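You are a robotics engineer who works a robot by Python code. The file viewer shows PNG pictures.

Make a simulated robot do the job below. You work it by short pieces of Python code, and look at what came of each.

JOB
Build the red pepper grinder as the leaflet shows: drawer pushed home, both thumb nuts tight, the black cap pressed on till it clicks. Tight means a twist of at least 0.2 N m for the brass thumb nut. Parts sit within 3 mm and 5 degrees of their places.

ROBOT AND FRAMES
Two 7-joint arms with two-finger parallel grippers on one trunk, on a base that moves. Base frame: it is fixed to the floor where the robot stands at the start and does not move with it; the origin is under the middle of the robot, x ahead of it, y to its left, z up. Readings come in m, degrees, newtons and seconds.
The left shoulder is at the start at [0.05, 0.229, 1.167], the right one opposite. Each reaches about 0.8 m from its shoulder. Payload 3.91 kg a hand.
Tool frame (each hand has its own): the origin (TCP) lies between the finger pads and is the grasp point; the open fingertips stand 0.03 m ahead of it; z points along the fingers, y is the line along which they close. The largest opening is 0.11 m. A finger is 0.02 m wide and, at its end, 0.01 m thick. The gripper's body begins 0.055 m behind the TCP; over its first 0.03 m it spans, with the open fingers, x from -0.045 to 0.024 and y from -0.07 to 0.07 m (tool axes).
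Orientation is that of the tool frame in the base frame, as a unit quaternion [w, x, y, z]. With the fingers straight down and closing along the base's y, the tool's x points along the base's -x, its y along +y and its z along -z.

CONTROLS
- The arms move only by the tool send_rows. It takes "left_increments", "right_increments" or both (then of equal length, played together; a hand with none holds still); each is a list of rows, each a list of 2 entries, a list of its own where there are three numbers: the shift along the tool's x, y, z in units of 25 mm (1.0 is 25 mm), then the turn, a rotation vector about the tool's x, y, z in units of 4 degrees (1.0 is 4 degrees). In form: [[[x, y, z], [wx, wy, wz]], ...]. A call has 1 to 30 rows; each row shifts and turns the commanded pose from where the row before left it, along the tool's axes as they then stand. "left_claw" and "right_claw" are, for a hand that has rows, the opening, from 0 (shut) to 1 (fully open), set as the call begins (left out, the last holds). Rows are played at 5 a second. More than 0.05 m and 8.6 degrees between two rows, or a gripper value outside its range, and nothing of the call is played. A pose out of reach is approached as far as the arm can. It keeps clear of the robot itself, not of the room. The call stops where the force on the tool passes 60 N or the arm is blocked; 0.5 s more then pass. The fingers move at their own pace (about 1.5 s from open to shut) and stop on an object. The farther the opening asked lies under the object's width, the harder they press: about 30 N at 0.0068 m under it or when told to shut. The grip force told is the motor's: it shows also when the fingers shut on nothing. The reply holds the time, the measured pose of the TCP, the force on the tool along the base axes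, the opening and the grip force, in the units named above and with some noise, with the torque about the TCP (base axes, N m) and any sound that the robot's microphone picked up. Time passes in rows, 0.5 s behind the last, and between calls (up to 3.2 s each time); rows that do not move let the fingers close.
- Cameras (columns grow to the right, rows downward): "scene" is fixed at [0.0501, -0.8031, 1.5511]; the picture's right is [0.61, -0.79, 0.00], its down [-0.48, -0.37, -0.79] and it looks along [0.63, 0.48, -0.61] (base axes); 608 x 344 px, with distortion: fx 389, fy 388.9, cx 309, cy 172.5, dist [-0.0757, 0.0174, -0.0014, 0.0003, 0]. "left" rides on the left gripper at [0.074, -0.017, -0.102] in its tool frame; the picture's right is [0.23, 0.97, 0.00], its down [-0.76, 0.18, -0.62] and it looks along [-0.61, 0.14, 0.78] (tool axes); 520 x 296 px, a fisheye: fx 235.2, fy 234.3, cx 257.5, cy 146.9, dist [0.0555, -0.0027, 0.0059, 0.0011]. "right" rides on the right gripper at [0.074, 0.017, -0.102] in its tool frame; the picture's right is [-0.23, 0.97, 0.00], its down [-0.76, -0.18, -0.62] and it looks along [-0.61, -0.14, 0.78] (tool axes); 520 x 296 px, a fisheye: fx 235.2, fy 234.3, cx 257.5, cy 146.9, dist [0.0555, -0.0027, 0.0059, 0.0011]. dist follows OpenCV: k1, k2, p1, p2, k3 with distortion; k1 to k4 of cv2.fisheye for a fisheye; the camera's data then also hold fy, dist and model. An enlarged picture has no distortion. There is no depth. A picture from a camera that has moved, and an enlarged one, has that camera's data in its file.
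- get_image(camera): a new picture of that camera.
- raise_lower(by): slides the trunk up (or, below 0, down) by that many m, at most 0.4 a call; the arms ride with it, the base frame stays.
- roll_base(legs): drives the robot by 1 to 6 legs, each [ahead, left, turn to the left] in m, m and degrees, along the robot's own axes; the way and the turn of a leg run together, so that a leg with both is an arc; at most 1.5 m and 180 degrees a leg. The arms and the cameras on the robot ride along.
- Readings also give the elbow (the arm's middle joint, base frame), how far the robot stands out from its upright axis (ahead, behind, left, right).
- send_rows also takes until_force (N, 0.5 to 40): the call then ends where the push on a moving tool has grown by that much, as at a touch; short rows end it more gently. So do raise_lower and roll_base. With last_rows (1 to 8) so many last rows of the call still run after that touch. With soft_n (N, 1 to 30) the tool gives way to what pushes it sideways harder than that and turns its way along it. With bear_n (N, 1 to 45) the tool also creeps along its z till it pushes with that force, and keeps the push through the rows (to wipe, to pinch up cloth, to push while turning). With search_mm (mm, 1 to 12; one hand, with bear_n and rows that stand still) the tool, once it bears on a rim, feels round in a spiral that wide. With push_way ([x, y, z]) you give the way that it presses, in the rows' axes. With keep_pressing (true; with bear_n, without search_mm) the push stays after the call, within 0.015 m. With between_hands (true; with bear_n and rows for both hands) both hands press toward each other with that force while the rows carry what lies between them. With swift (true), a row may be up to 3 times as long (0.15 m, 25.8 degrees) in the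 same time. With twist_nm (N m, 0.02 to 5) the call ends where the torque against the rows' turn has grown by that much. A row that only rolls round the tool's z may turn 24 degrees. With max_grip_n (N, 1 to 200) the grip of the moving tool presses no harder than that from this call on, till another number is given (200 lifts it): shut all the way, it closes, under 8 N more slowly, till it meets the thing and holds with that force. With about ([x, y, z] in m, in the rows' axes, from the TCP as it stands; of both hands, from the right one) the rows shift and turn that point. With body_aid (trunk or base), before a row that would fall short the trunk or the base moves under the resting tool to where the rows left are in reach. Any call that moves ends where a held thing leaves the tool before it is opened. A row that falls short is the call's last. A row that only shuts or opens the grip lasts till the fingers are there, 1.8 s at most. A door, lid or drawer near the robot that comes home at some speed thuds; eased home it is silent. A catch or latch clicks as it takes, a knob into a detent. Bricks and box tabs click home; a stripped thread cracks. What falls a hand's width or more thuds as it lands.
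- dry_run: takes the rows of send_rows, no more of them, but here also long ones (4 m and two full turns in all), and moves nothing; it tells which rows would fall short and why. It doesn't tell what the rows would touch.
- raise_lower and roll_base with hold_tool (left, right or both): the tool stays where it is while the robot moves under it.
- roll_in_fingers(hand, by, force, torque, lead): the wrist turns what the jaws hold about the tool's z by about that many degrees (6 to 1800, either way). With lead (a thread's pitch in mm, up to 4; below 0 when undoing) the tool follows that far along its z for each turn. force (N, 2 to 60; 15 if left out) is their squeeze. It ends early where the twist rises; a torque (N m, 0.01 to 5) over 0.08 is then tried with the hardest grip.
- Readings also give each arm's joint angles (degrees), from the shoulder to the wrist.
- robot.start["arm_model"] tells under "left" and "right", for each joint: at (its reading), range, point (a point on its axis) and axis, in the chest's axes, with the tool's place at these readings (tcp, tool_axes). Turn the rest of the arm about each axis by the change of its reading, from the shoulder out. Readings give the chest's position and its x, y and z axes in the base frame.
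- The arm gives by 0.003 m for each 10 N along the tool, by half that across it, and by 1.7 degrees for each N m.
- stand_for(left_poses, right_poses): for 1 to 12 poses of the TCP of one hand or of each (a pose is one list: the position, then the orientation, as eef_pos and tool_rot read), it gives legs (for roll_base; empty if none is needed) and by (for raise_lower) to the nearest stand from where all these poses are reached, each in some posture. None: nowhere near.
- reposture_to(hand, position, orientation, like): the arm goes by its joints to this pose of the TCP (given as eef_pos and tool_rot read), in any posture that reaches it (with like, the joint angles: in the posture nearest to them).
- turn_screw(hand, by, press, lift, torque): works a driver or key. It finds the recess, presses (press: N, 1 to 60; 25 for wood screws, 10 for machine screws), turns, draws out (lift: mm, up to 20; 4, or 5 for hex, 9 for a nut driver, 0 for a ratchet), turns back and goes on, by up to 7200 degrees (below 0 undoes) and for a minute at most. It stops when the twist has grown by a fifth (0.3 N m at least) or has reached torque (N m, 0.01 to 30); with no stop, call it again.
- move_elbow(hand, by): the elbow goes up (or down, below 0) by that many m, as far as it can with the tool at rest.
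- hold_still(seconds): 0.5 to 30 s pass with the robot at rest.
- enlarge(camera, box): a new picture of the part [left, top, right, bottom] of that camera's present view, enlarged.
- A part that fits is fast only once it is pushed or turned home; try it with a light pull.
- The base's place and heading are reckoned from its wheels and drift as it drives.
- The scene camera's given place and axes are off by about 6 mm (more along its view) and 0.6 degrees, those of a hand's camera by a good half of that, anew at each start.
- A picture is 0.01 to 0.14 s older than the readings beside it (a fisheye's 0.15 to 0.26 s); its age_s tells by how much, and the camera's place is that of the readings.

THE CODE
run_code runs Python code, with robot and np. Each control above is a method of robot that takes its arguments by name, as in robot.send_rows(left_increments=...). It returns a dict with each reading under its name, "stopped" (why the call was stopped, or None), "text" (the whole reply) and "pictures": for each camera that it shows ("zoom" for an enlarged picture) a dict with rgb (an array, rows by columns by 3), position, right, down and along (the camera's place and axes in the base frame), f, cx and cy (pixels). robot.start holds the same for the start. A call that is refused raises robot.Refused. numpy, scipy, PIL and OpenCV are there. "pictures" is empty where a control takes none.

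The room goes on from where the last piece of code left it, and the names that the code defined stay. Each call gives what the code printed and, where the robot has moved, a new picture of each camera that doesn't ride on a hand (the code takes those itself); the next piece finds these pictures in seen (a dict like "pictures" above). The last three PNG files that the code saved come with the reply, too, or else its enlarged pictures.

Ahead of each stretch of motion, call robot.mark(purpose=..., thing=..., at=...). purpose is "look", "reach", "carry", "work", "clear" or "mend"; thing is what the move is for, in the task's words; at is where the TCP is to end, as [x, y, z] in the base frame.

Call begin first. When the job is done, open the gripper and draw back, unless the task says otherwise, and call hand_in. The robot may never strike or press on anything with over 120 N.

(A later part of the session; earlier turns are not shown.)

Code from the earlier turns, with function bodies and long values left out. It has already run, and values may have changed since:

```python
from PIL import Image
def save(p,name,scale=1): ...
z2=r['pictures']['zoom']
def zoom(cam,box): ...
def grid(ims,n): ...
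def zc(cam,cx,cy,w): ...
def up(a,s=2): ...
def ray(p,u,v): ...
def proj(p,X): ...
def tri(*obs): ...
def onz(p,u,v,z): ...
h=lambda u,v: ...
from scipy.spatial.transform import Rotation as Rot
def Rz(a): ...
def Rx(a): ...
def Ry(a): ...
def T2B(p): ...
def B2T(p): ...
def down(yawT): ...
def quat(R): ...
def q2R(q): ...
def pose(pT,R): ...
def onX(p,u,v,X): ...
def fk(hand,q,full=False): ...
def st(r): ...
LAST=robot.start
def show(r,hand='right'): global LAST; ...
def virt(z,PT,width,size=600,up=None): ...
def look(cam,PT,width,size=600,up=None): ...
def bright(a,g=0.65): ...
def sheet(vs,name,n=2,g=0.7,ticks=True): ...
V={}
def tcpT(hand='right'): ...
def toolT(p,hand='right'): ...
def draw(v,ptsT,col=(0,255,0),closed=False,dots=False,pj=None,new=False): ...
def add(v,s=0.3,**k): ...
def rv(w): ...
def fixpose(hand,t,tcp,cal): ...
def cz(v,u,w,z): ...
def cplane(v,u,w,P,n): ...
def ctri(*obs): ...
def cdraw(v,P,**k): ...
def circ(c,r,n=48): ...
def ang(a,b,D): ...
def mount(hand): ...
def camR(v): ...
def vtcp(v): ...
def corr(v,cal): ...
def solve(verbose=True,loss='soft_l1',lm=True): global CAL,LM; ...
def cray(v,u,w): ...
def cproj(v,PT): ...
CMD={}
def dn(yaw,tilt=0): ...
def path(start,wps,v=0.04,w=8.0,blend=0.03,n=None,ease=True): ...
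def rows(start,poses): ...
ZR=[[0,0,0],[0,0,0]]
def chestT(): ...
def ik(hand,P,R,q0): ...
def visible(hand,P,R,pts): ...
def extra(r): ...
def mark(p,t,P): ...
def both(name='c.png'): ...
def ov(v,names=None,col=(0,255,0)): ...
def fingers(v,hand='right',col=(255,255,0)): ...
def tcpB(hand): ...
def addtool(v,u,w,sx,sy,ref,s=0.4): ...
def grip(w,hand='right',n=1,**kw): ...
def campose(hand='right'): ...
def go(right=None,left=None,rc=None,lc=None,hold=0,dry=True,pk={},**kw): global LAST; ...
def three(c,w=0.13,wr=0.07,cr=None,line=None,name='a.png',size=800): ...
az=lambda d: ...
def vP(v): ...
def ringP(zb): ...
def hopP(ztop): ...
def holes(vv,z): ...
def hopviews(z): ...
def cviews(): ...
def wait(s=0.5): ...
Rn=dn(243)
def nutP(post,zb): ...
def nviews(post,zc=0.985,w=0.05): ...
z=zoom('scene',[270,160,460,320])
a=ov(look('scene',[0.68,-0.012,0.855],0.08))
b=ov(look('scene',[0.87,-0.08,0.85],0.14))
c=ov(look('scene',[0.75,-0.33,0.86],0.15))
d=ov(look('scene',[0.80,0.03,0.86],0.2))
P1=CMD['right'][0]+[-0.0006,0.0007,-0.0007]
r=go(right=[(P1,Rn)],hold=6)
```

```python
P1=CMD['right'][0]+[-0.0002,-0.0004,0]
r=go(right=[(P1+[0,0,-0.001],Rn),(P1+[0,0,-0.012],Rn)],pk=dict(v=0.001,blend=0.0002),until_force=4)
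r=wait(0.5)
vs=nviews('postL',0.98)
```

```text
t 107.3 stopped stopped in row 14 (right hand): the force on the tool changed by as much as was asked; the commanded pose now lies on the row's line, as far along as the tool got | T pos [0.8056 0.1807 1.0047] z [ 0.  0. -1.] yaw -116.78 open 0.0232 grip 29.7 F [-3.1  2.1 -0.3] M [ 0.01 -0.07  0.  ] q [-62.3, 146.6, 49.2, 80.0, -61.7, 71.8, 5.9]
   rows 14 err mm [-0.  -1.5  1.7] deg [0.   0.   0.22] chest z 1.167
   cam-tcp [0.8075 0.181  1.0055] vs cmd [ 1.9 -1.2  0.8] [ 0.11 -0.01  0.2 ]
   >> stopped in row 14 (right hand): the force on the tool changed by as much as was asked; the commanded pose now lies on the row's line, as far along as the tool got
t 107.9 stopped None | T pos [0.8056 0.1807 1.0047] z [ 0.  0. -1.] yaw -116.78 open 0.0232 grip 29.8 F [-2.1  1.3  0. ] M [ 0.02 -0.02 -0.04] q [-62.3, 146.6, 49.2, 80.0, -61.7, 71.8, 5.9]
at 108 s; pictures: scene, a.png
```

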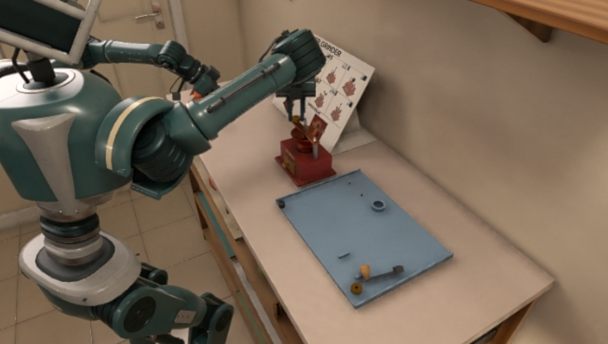

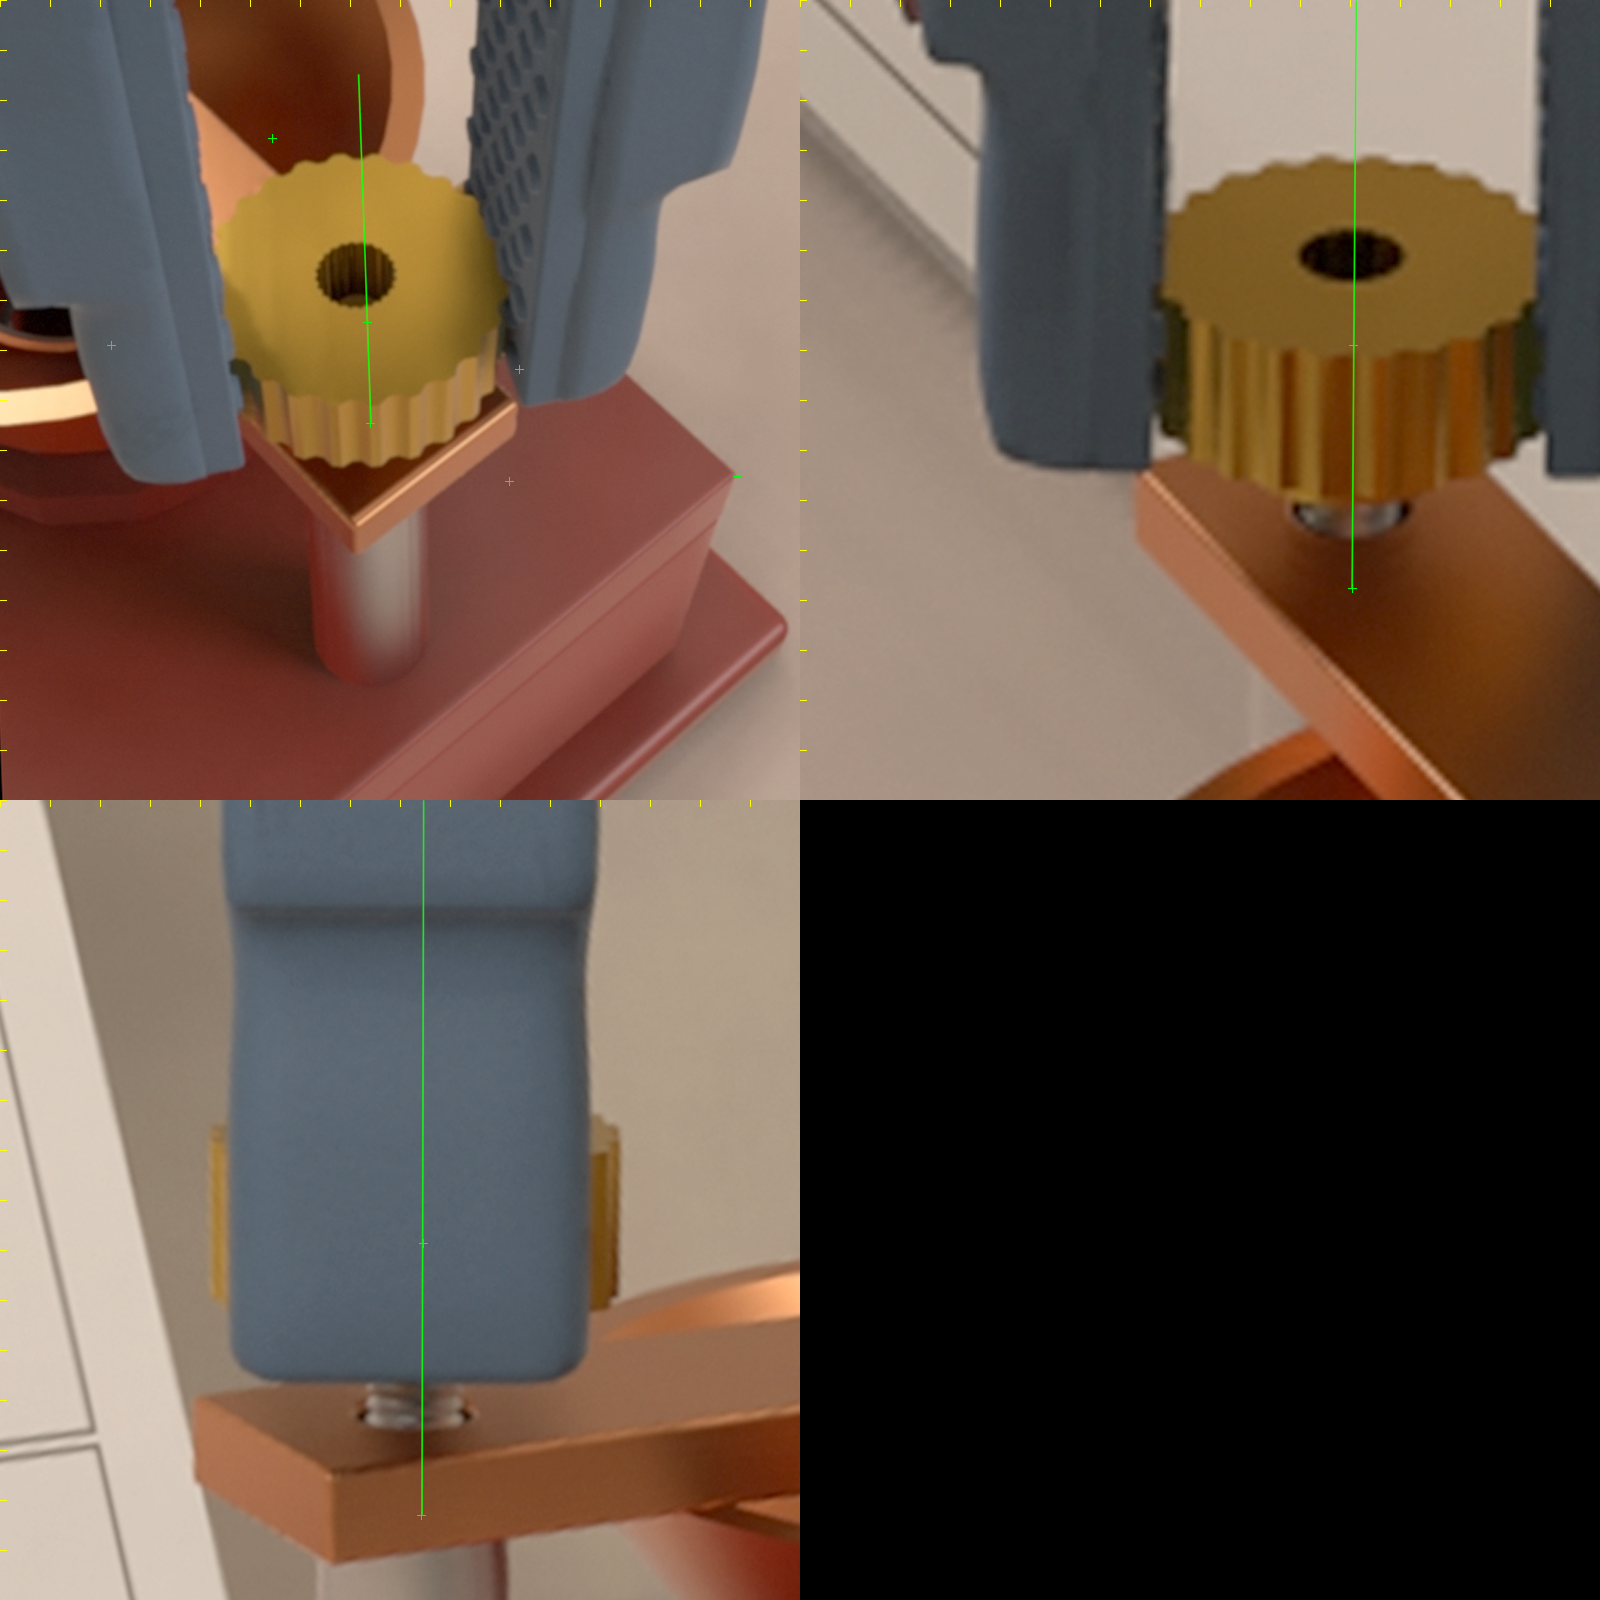

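```python
mark('work','thumb nut',CMD['right'][0]+[0,0,-0.004])
r=robot.roll_in_fingers(hand='right',by=1800,force=15,torque=0.08,lead=1.0);show(r);extra(r)
CMD['right']=tcpT()
vs=nviews('postL',0.975)
```

```text
t 138.9 stopped the arm has no room for the strokes | T pos [0.8056 0.1816 1.0047] z [-0.0113  0.0176 -0.9998] yaw 75.30 open 0.0235 grip 14.0 F [-2.9  1.5  0.8] M [ 0.05  0.   -0.05] q [-61.2, 146.7, 47.0, 80.2, -59.4, 69.9, 172.4]
   >> fingers rolled: 356.0
   >> strokes: 9
   >> stopped: the arm has no room for the strokes
at 139 s; pictures: scene, a.png
```

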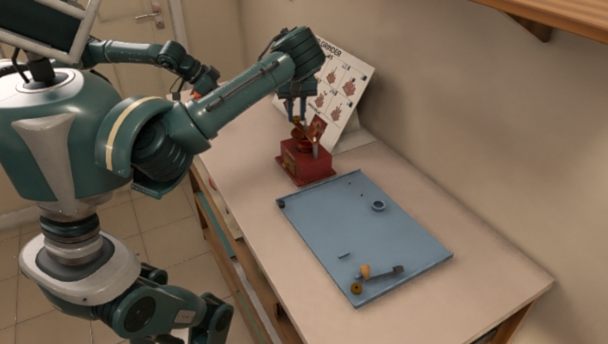

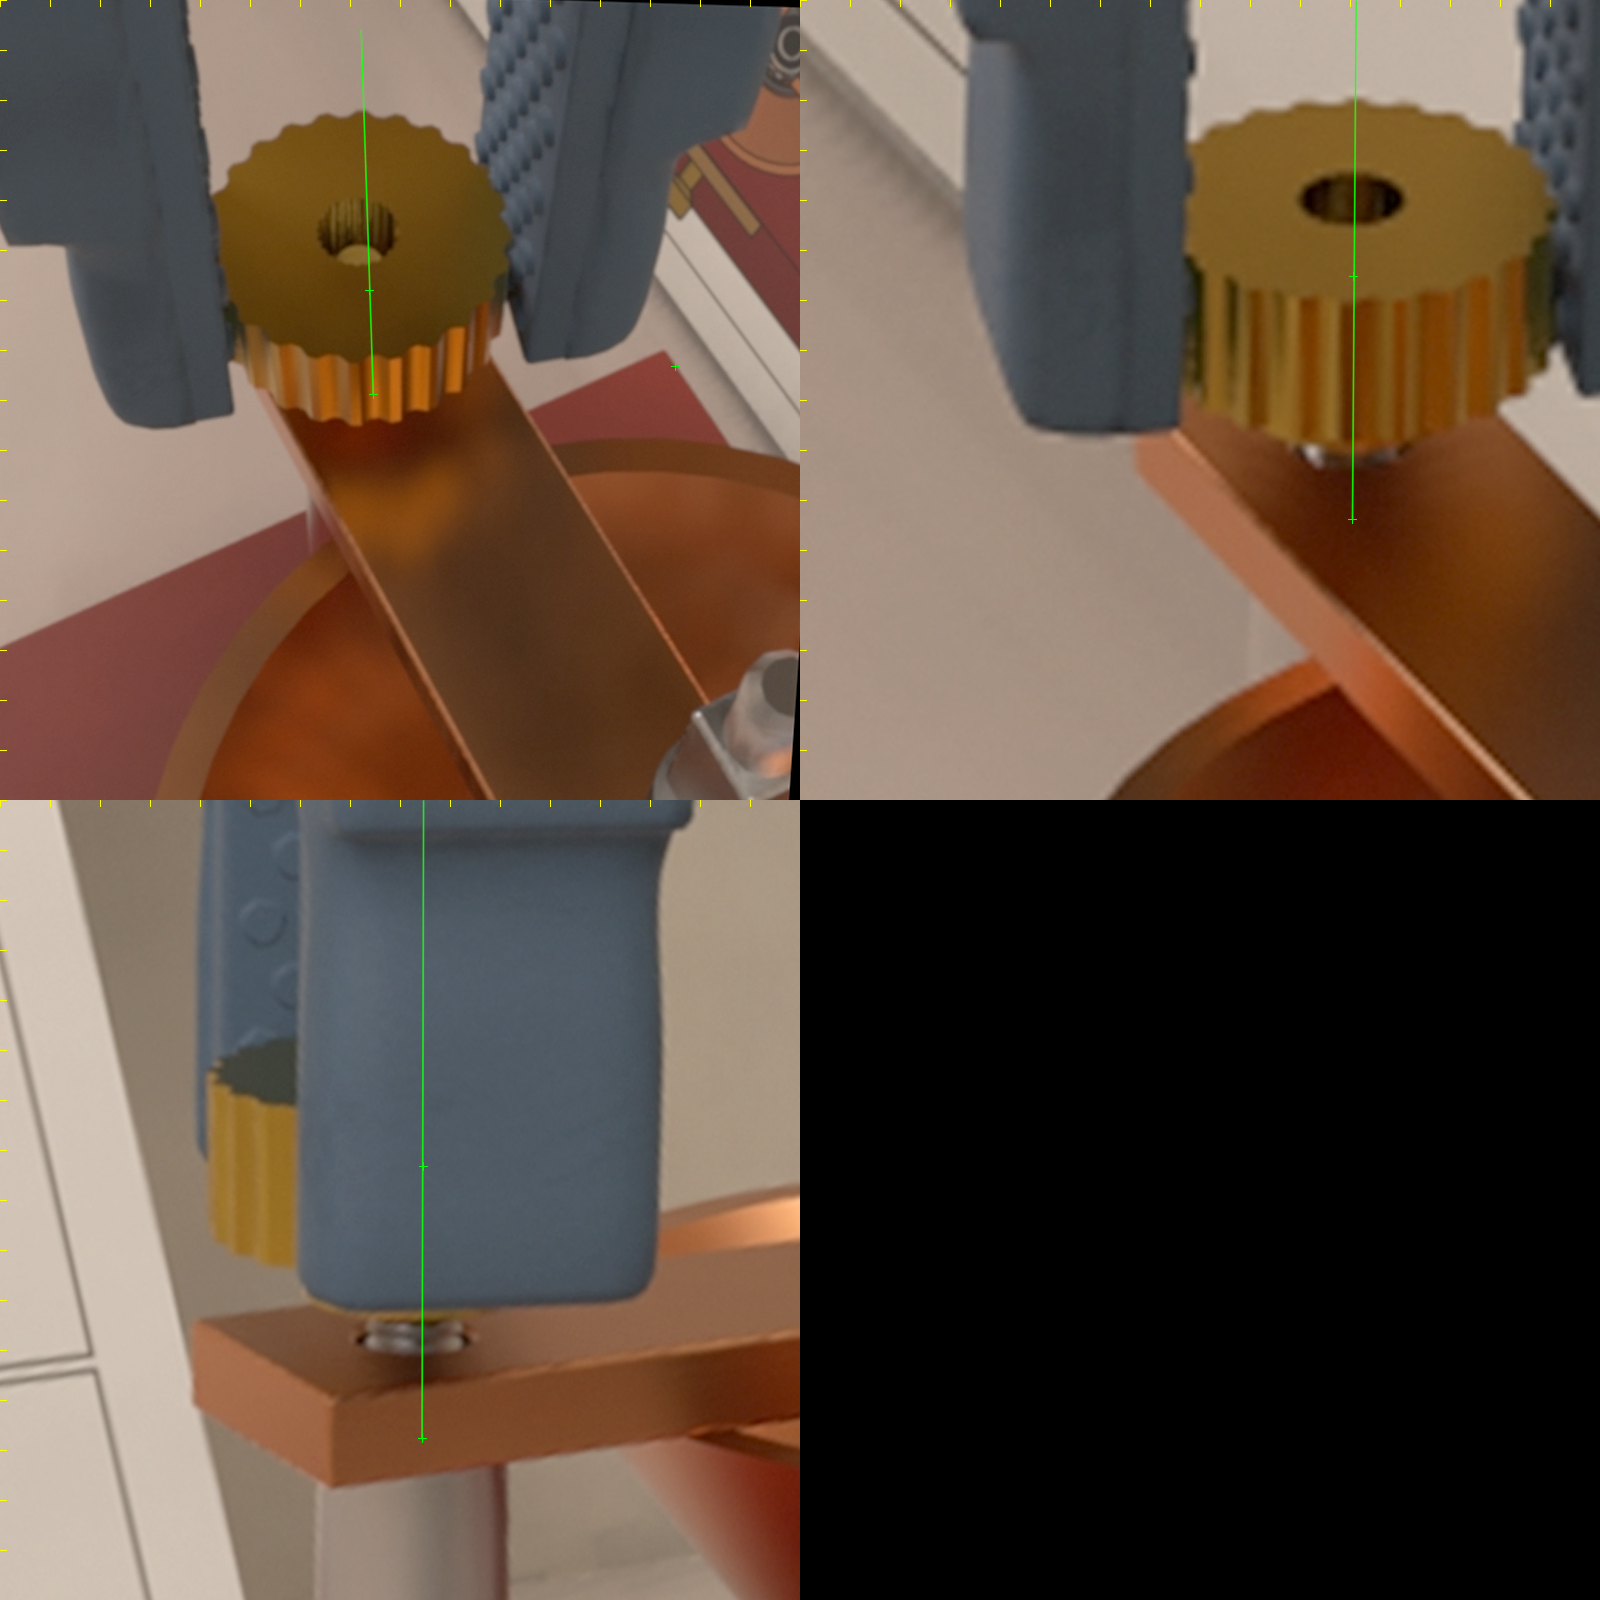

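```python
def roll(deg,step=24,claw=None,hold=0,pre=0,**kw):
    n=int(np.ceil(abs(deg)/step));rw=[ZR]*pre+[[[0,0,0],[0,0,deg/n/4]]]*n+[ZR]*hold
    a=dict(right_increments=rw)
    d=robot.dry_run(**a)
    if 'every row is in reach' not in d['text']: raise Exception(d['text'])
    if claw is not None: a['right_claw']=claw/0.11
    r=robot.send_rows(**a,**kw);show(r);extra(r)
    if r['stopped'] is None: CMD['right']=(CMD['right'][0],CMD['right'][1]@Rz(deg))
    else:
        Rm=tcpT()[1];D=CMD['right'][1].T@Rm;CMD['right']=(CMD['right'][0],CMD['right'][1]@Rz(np.degrees(np.arctan2(D[1,0],D[0,0]))))
    return r
r=roll(-312,claw=0.034,pre=1,hold=2);campose()
vs=nviews('postL',0.975)
for vv in vs: fingers(vv)
sheet(vs,'a.png')
```

```text
t 143.1 stopped None | T pos [0.807  0.1809 1.0051] z [-0.0105  0.0127 -0.9999] yaw 27.04 open 0.0344 grip 0.1 F [-1.  -0.8  0.1] M [ 0.01 -0.01  0.01] q [-66.5, 143.6, 56.8, 79.9, -66.8, 75.4, -136.6]
   cam-tcp [0.8067 0.1812 1.005 ] vs cmd [ 1.1 -0.4  0.3] [-0.23  0.07 -0.43]
at 143 s; pictures: scene, a.png
```

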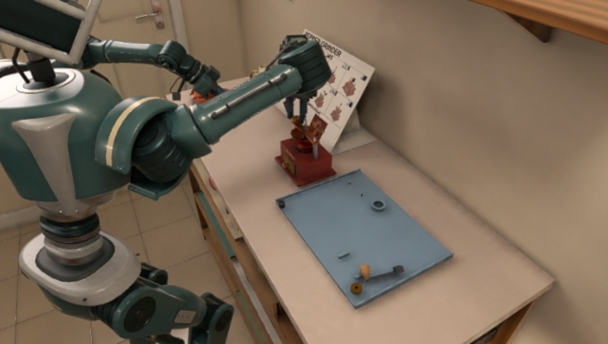

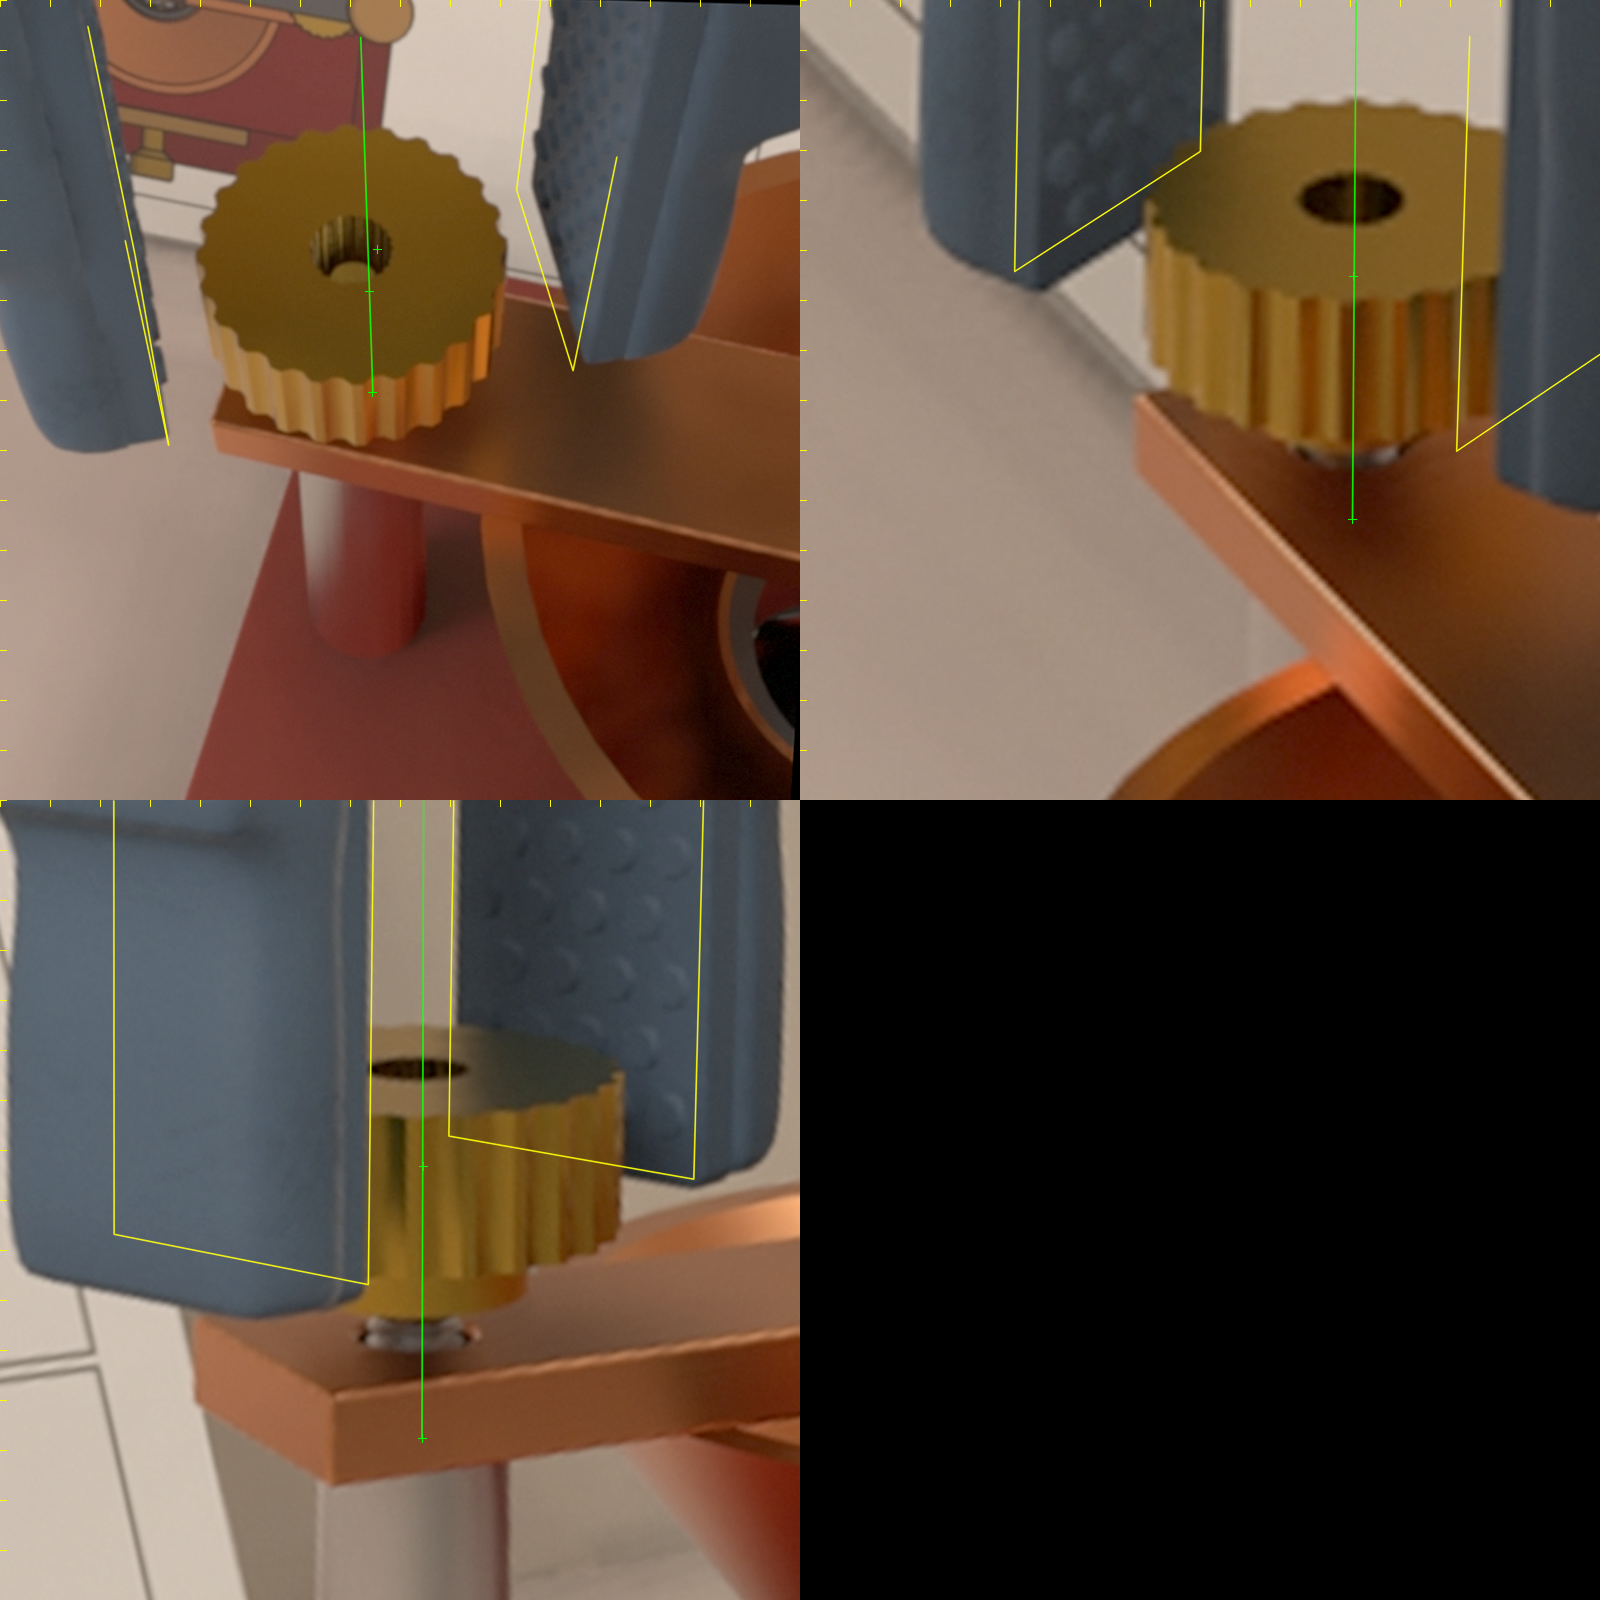

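```python
Pm,Rm=tcpT();Pc,Rc_=campose()
CMD['right']=(CMD['right'][0],Rot.from_matrix([Rm,Rc_,CMD['right'][1]]).mean().as_matrix())
r=go(right=[(CMD['right'][0]+[-0.0009,0.0001,-0.0025],dn(27))],rc=0.029)
r=grip(0,max_grip_n=20)
r=roll(288,twist_nm=0.15,hold=2)
vs=nviews('postL',0.975)
```

```text
cam-tcp [0.8067 0.1812 1.005 ] vs cmd [ 1.1 -0.4  0.3] [-0.23  0.07 -0.43]
t 143.8 stopped None | T pos [0.8068 0.181  1.0033] z [ 0.0082  0.0061 -0.9999] yaw 26.92 open 0.0295 grip 0.1 F [0.2 0.1 0.3] M [ 0.01 -0.01  0.01] q [-66.3, 143.9, 56.3, 80.5, -67.6, 75.0, -135.7]
   rows 1 err mm [ 2.2 -0.7  1.1] deg [ 0.35 -0.47 -0.08] chest z 1.1683
   cam-tcp [0.8065 0.1809 1.0027] vs cmd [ 1.8 -0.8  0.5] [ 0.26 -0.21 -0.17]
t 144.6 stopped None | T pos [0.8068 0.1811 1.0033] z [ 0.0046  0.0044 -1.    ] yaw 26.81 open 0.0236 grip 17.2 F [-0.4  0.6 -0.2] M [-0.01 -0.    0.03] q [-66.4, 143.9, 56.3, 80.5, -67.6, 74.9, -135.7]
t 147.5 stopped None | T pos [0.8062 0.1817 1.0012] z [ 0.0062 -0.0012 -1.    ] yaw 98.49 open 0.0236 grip 16.5 F [ 1.   3.4 -0.1] M [-0.    0.01  0.04] q [-62.1, 146.8, 48.2, 80.7, -61.8, 70.6, 151.0]
at 148 s; pictures: scene, a.png
```

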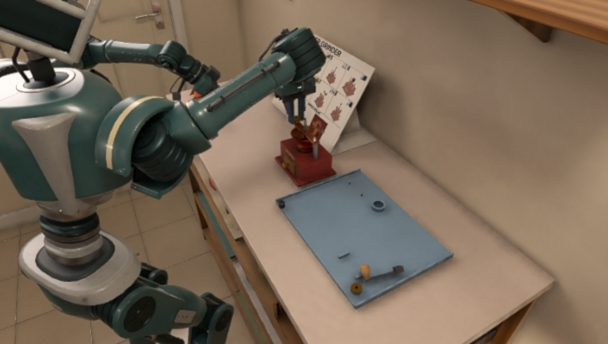

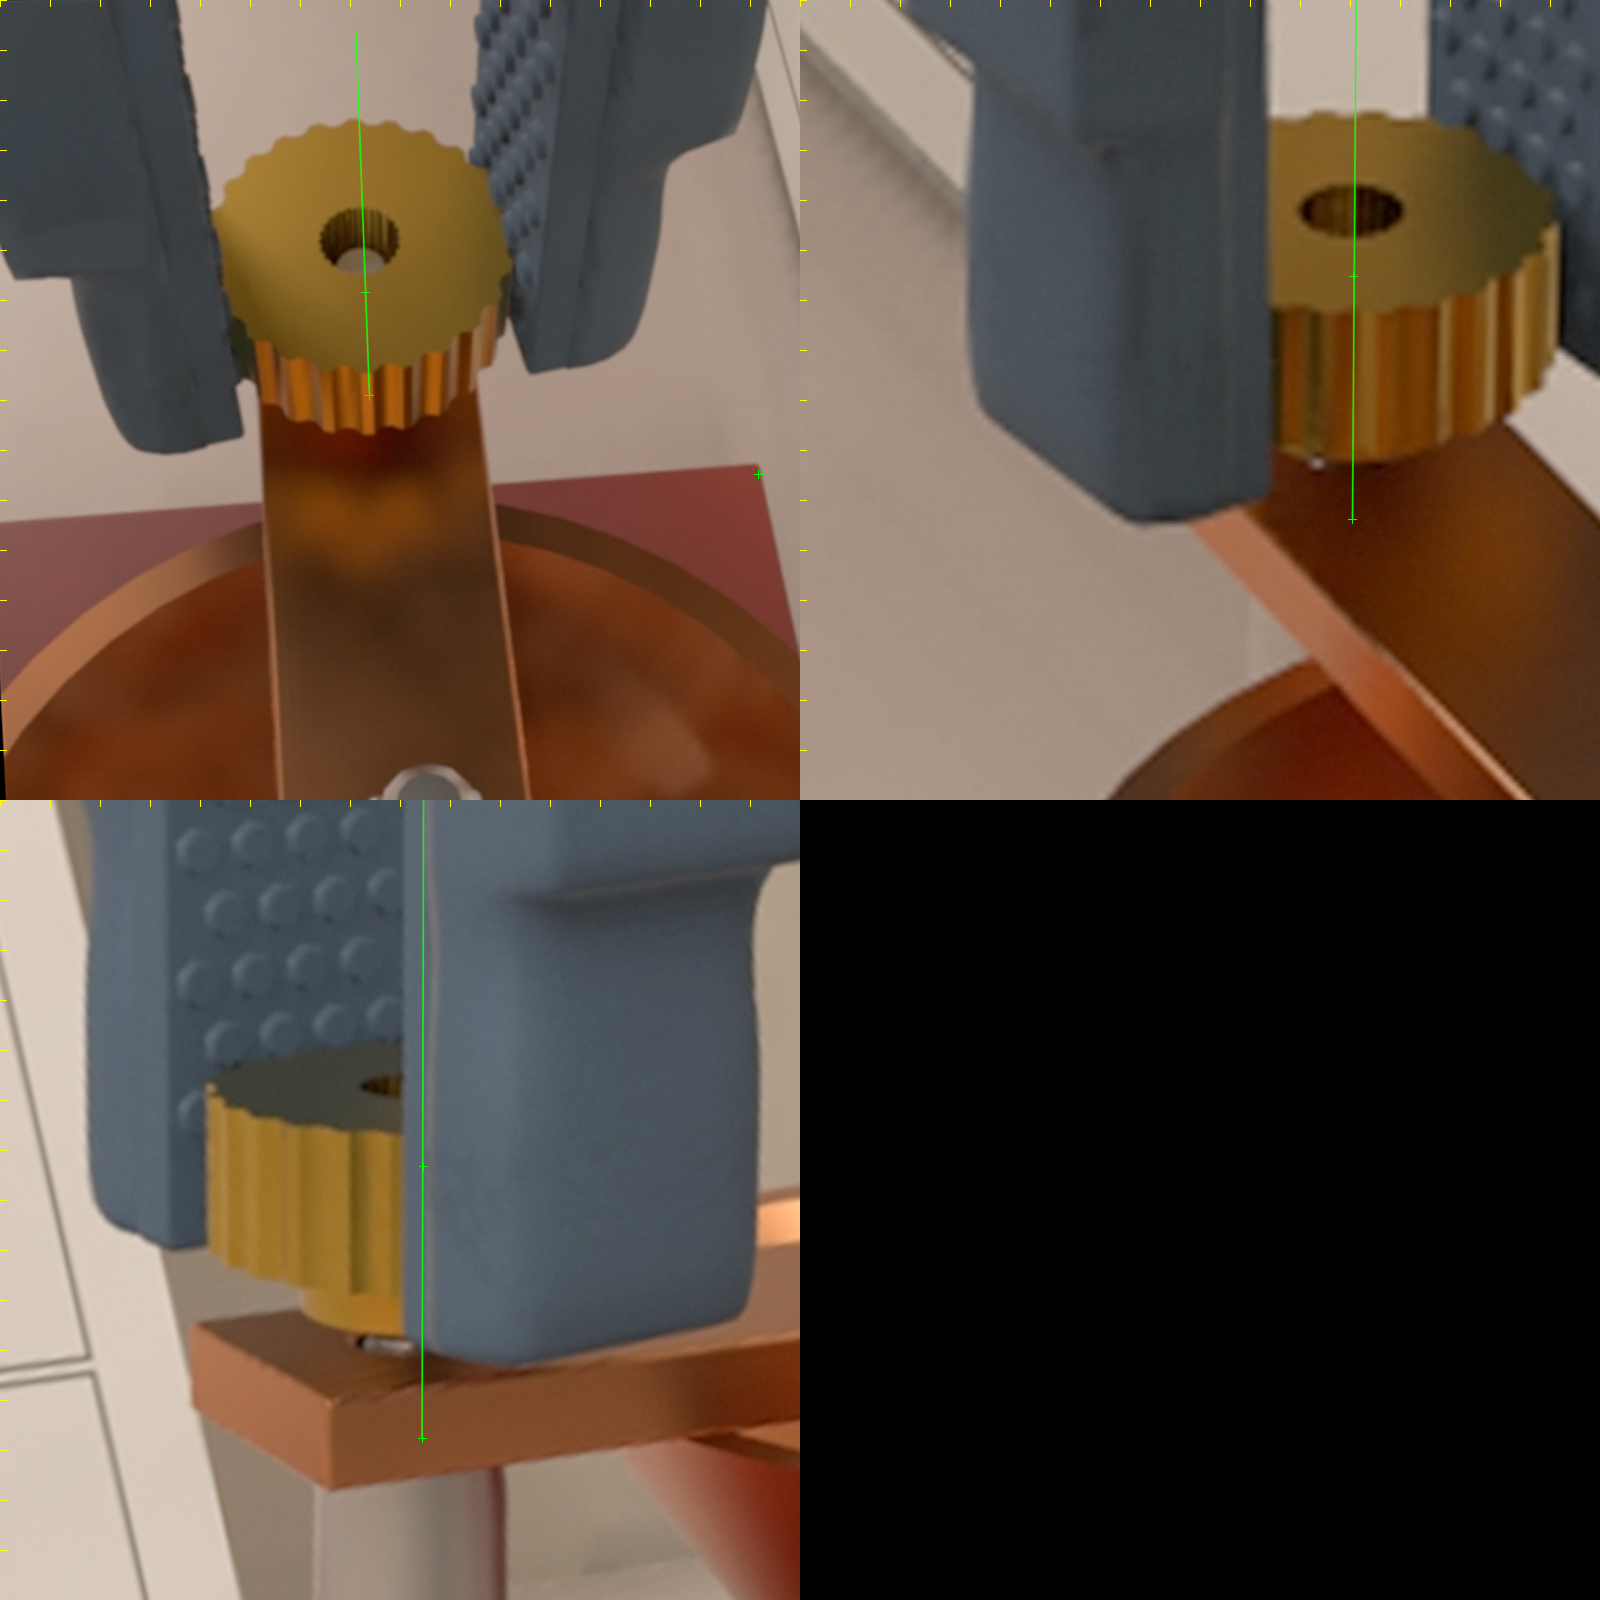

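```python
for k in range(4):
    r=roll(-288,claw=0.033,pre=1)
    r=grip(0)
    r=roll(288,twist_nm=0.15)
    if r['stopped']: break
r=wait(0.5)
vs=nviews('postL',0.975)
sheet(vs+[ov(look('scene',[0.80,0.07,0.89],0.16,800))],'a.png')
```

```text
t 150.8 stopped None | T pos [0.8056 0.1805 1.0032] z [ 0.0029  0.008  -1.    ] yaw 27.04 open 0.0325 grip 0.0 F [-0.6 -0.6  0.2] M [-0.04  0.01  0.  ] q [-66.4, 143.7, 56.4, 80.7, -67.7, 75.0, -135.7]
t 151.7 stopped None | T pos [0.8059 0.181  1.0032] z [ 0.0081  0.0016 -1.    ] yaw 27.15 open 0.0232 grip 17.7 F [-0.2  0.8  0.4] M [-0.01 -0.    0.  ] q [-66.3, 143.9, 56.3, 80.9, -68.0, 74.9, -135.4]
t 154.6 stopped None | T pos [0.8058 0.181  1.0031] z [ 0.0045 -0.0002 -1.    ] yaw 98.74 open 0.0231 grip 17.3 F [0.5 0.8 0.6] M [-0.04  0.02  0.05] q [-61.8, 147.0, 47.9, 80.5, -61.4, 70.8, 150.4]
t 157.9 stopped None | T pos [0.8061 0.1812 1.0035] z [ 0.0053 -0.0019 -1.    ] yaw 26.92 open 0.0331 grip 0.2 F [ 0.4  0.4 -0.3] M [-0.   -0.02  0.  ] q [-67.0, 143.9, 57.2, 80.4, -68.4, 75.7, -135.5]
t 158.7 stopped None | T pos [0.806  0.1814 1.0034] z [ 0.0045 -0.0001 -1.    ] yaw 26.92 open 0.0232 grip 17.5 F [ 0.   0.  -0.6] M [-0.01 -0.01  0.01] q [-67.0, 143.9, 57.1, 80.4, -68.4, 75.6, -135.2]
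t 161.6 stopped None | T pos [0.8059 0.1814 1.0027] z [ 0.0018 -0.001  -1.    ] yaw 98.81 open 0.0234 grip 17.2 F [-0.6  0.1 -1.2] M [ 0.02 -0.    0.04] q [-62.3, 146.8, 48.3, 80.4, -61.6, 70.7, 150.3]
t 164.9 stopped None | T pos [0.8052 0.1813 1.0034] z [ 0.0018  0.0009 -1.    ] yaw 26.92 open 0.033 grip 0.0 F [-0.1 -0.1  0.2] M [ 0.02  0.01 -0.02] q [-66.9, 143.7, 57.3, 80.6, -68.3, 75.5, -135.3]
t 165.8 stopped None | T pos [0.8057 0.1811 1.0036] z [ 0.0036  0.0017 -1.    ] yaw 27.04 open 0.0234 grip 17.0 F [ 0.6 -0.3  0.5] M [-0.01 -0.01  0.02] q [-66.9, 143.7, 57.2, 80.5, -68.3, 75.5, -135.4]
t 168.5 stopped stopped in row 12 (right hand): the torque grew by the amount asked; the commanded pose is now the measured one | T pos [0.806  0.1812 1.003 ] z [ 0.004  -0.0001 -1.    ] yaw 154.47 open 0.0232 grip 17.9 F [0.7 0.4 1.3] M [-0.02  0.05 -0.02] q [-62.1, 146.9, 48.3, 80.4, -61.7, 70.8, 94.7]
   >> stopped in row 12 (right hand): the torque grew by the amount asked; the commanded pose is now the measured one
t 169.0 stopped None | T pos [0.806  0.1812 1.003 ] z [ 0.004  -0.0001 -1.    ] yaw 154.47 open 0.0232 grip 17.8 F [-0.3  0.5 -0.2] M [ 0.09 -0.06  0.01] q [-62.1, 146.9, 48.2, 80.5, -61.7, 70.8, 94.7]
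at 169 s; pictures: scene, a.png
```

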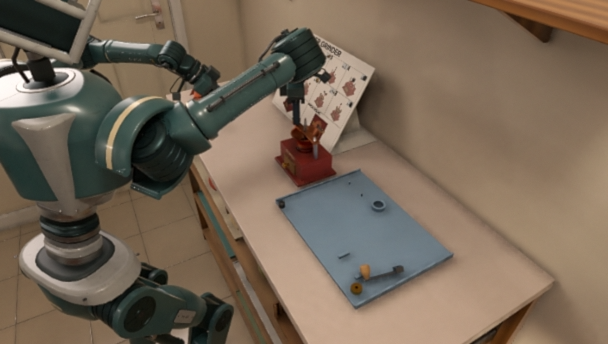

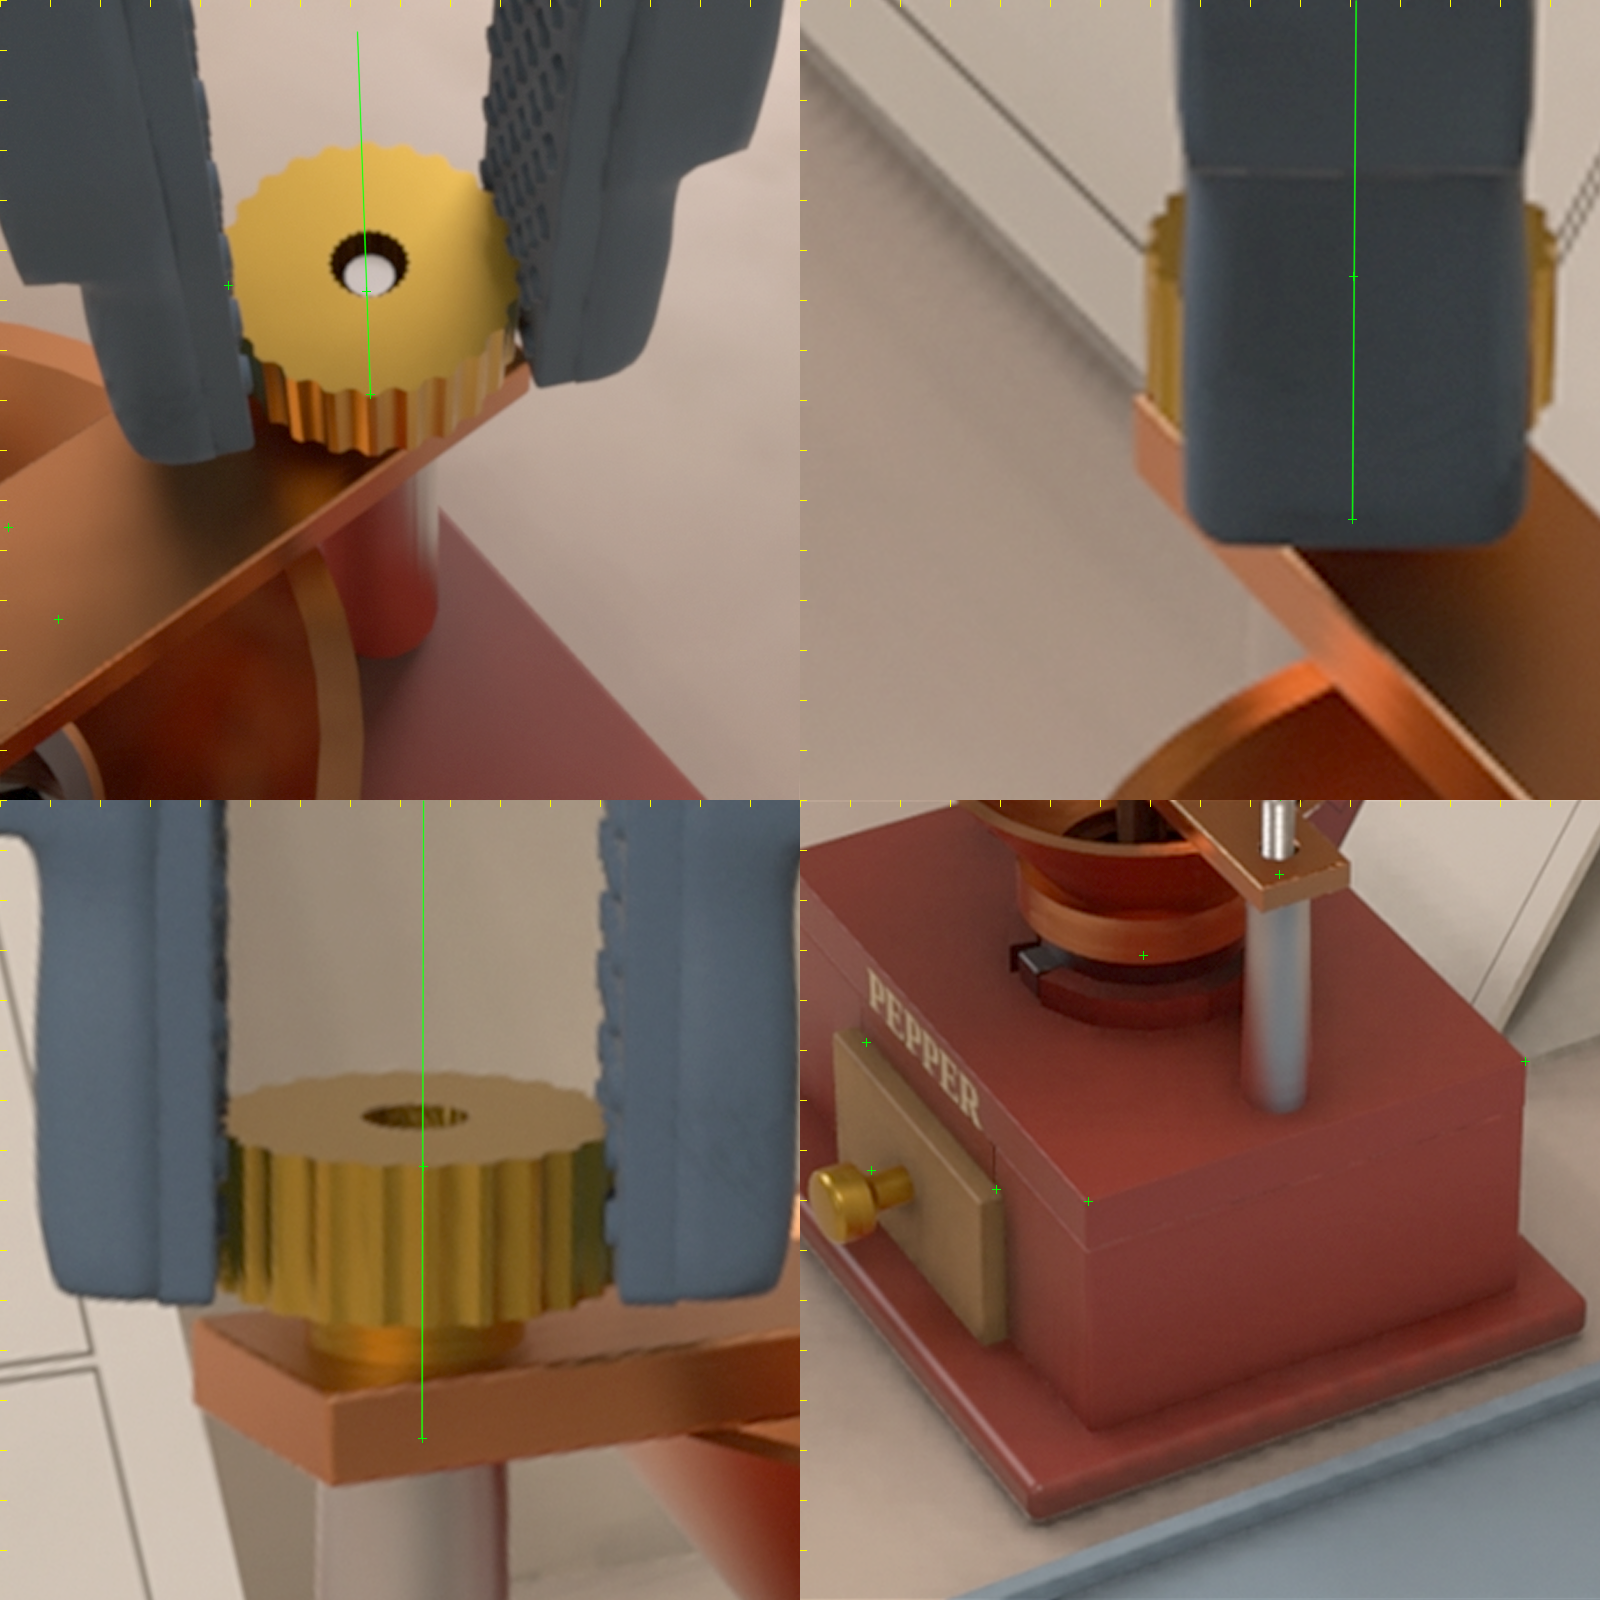

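```python
CMD['right']=tcpT()
r=roll(40,step=2.0,twist_nm=0.28,max_grip_n=200)
r=wait(0.5)
vs=nviews('postL',0.975)
sheet(vs+[ov(look('scene',[0.80,0.07,0.89],0.16,800))],'a.png')
```

```text
t 170.0 stopped stopped in row 3 (right hand): the torque grew by the amount asked; the commanded pose is now the measured one | T pos [0.8059 0.1812 1.0029] z [ 0.006  -0.0003 -1.    ] yaw 151.14 open 0.0229 grip 29.8 F [-0.7  0.9  0.5] M [ 0.04 -0.02 -0.08] q [-61.7, 147.1, 47.5, 80.5, -61.2, 70.3, 98.0]
   >> stopped in row 3 (right hand): the torque grew by the amount asked; the commanded pose is now the measured one
t 170.5 stopped None | T pos [0.8059 0.1812 1.0029] z [ 0.006  -0.0003 -1.    ] yaw 151.24 open 0.0229 grip 29.7 F [ 0.7 -0.   0.1] M [-0.03  0.03 -0.07] q [-61.7, 147.1, 47.5, 80.6, -61.2, 70.3, 97.9]
at 171 s; pictures: scene, a.png
```

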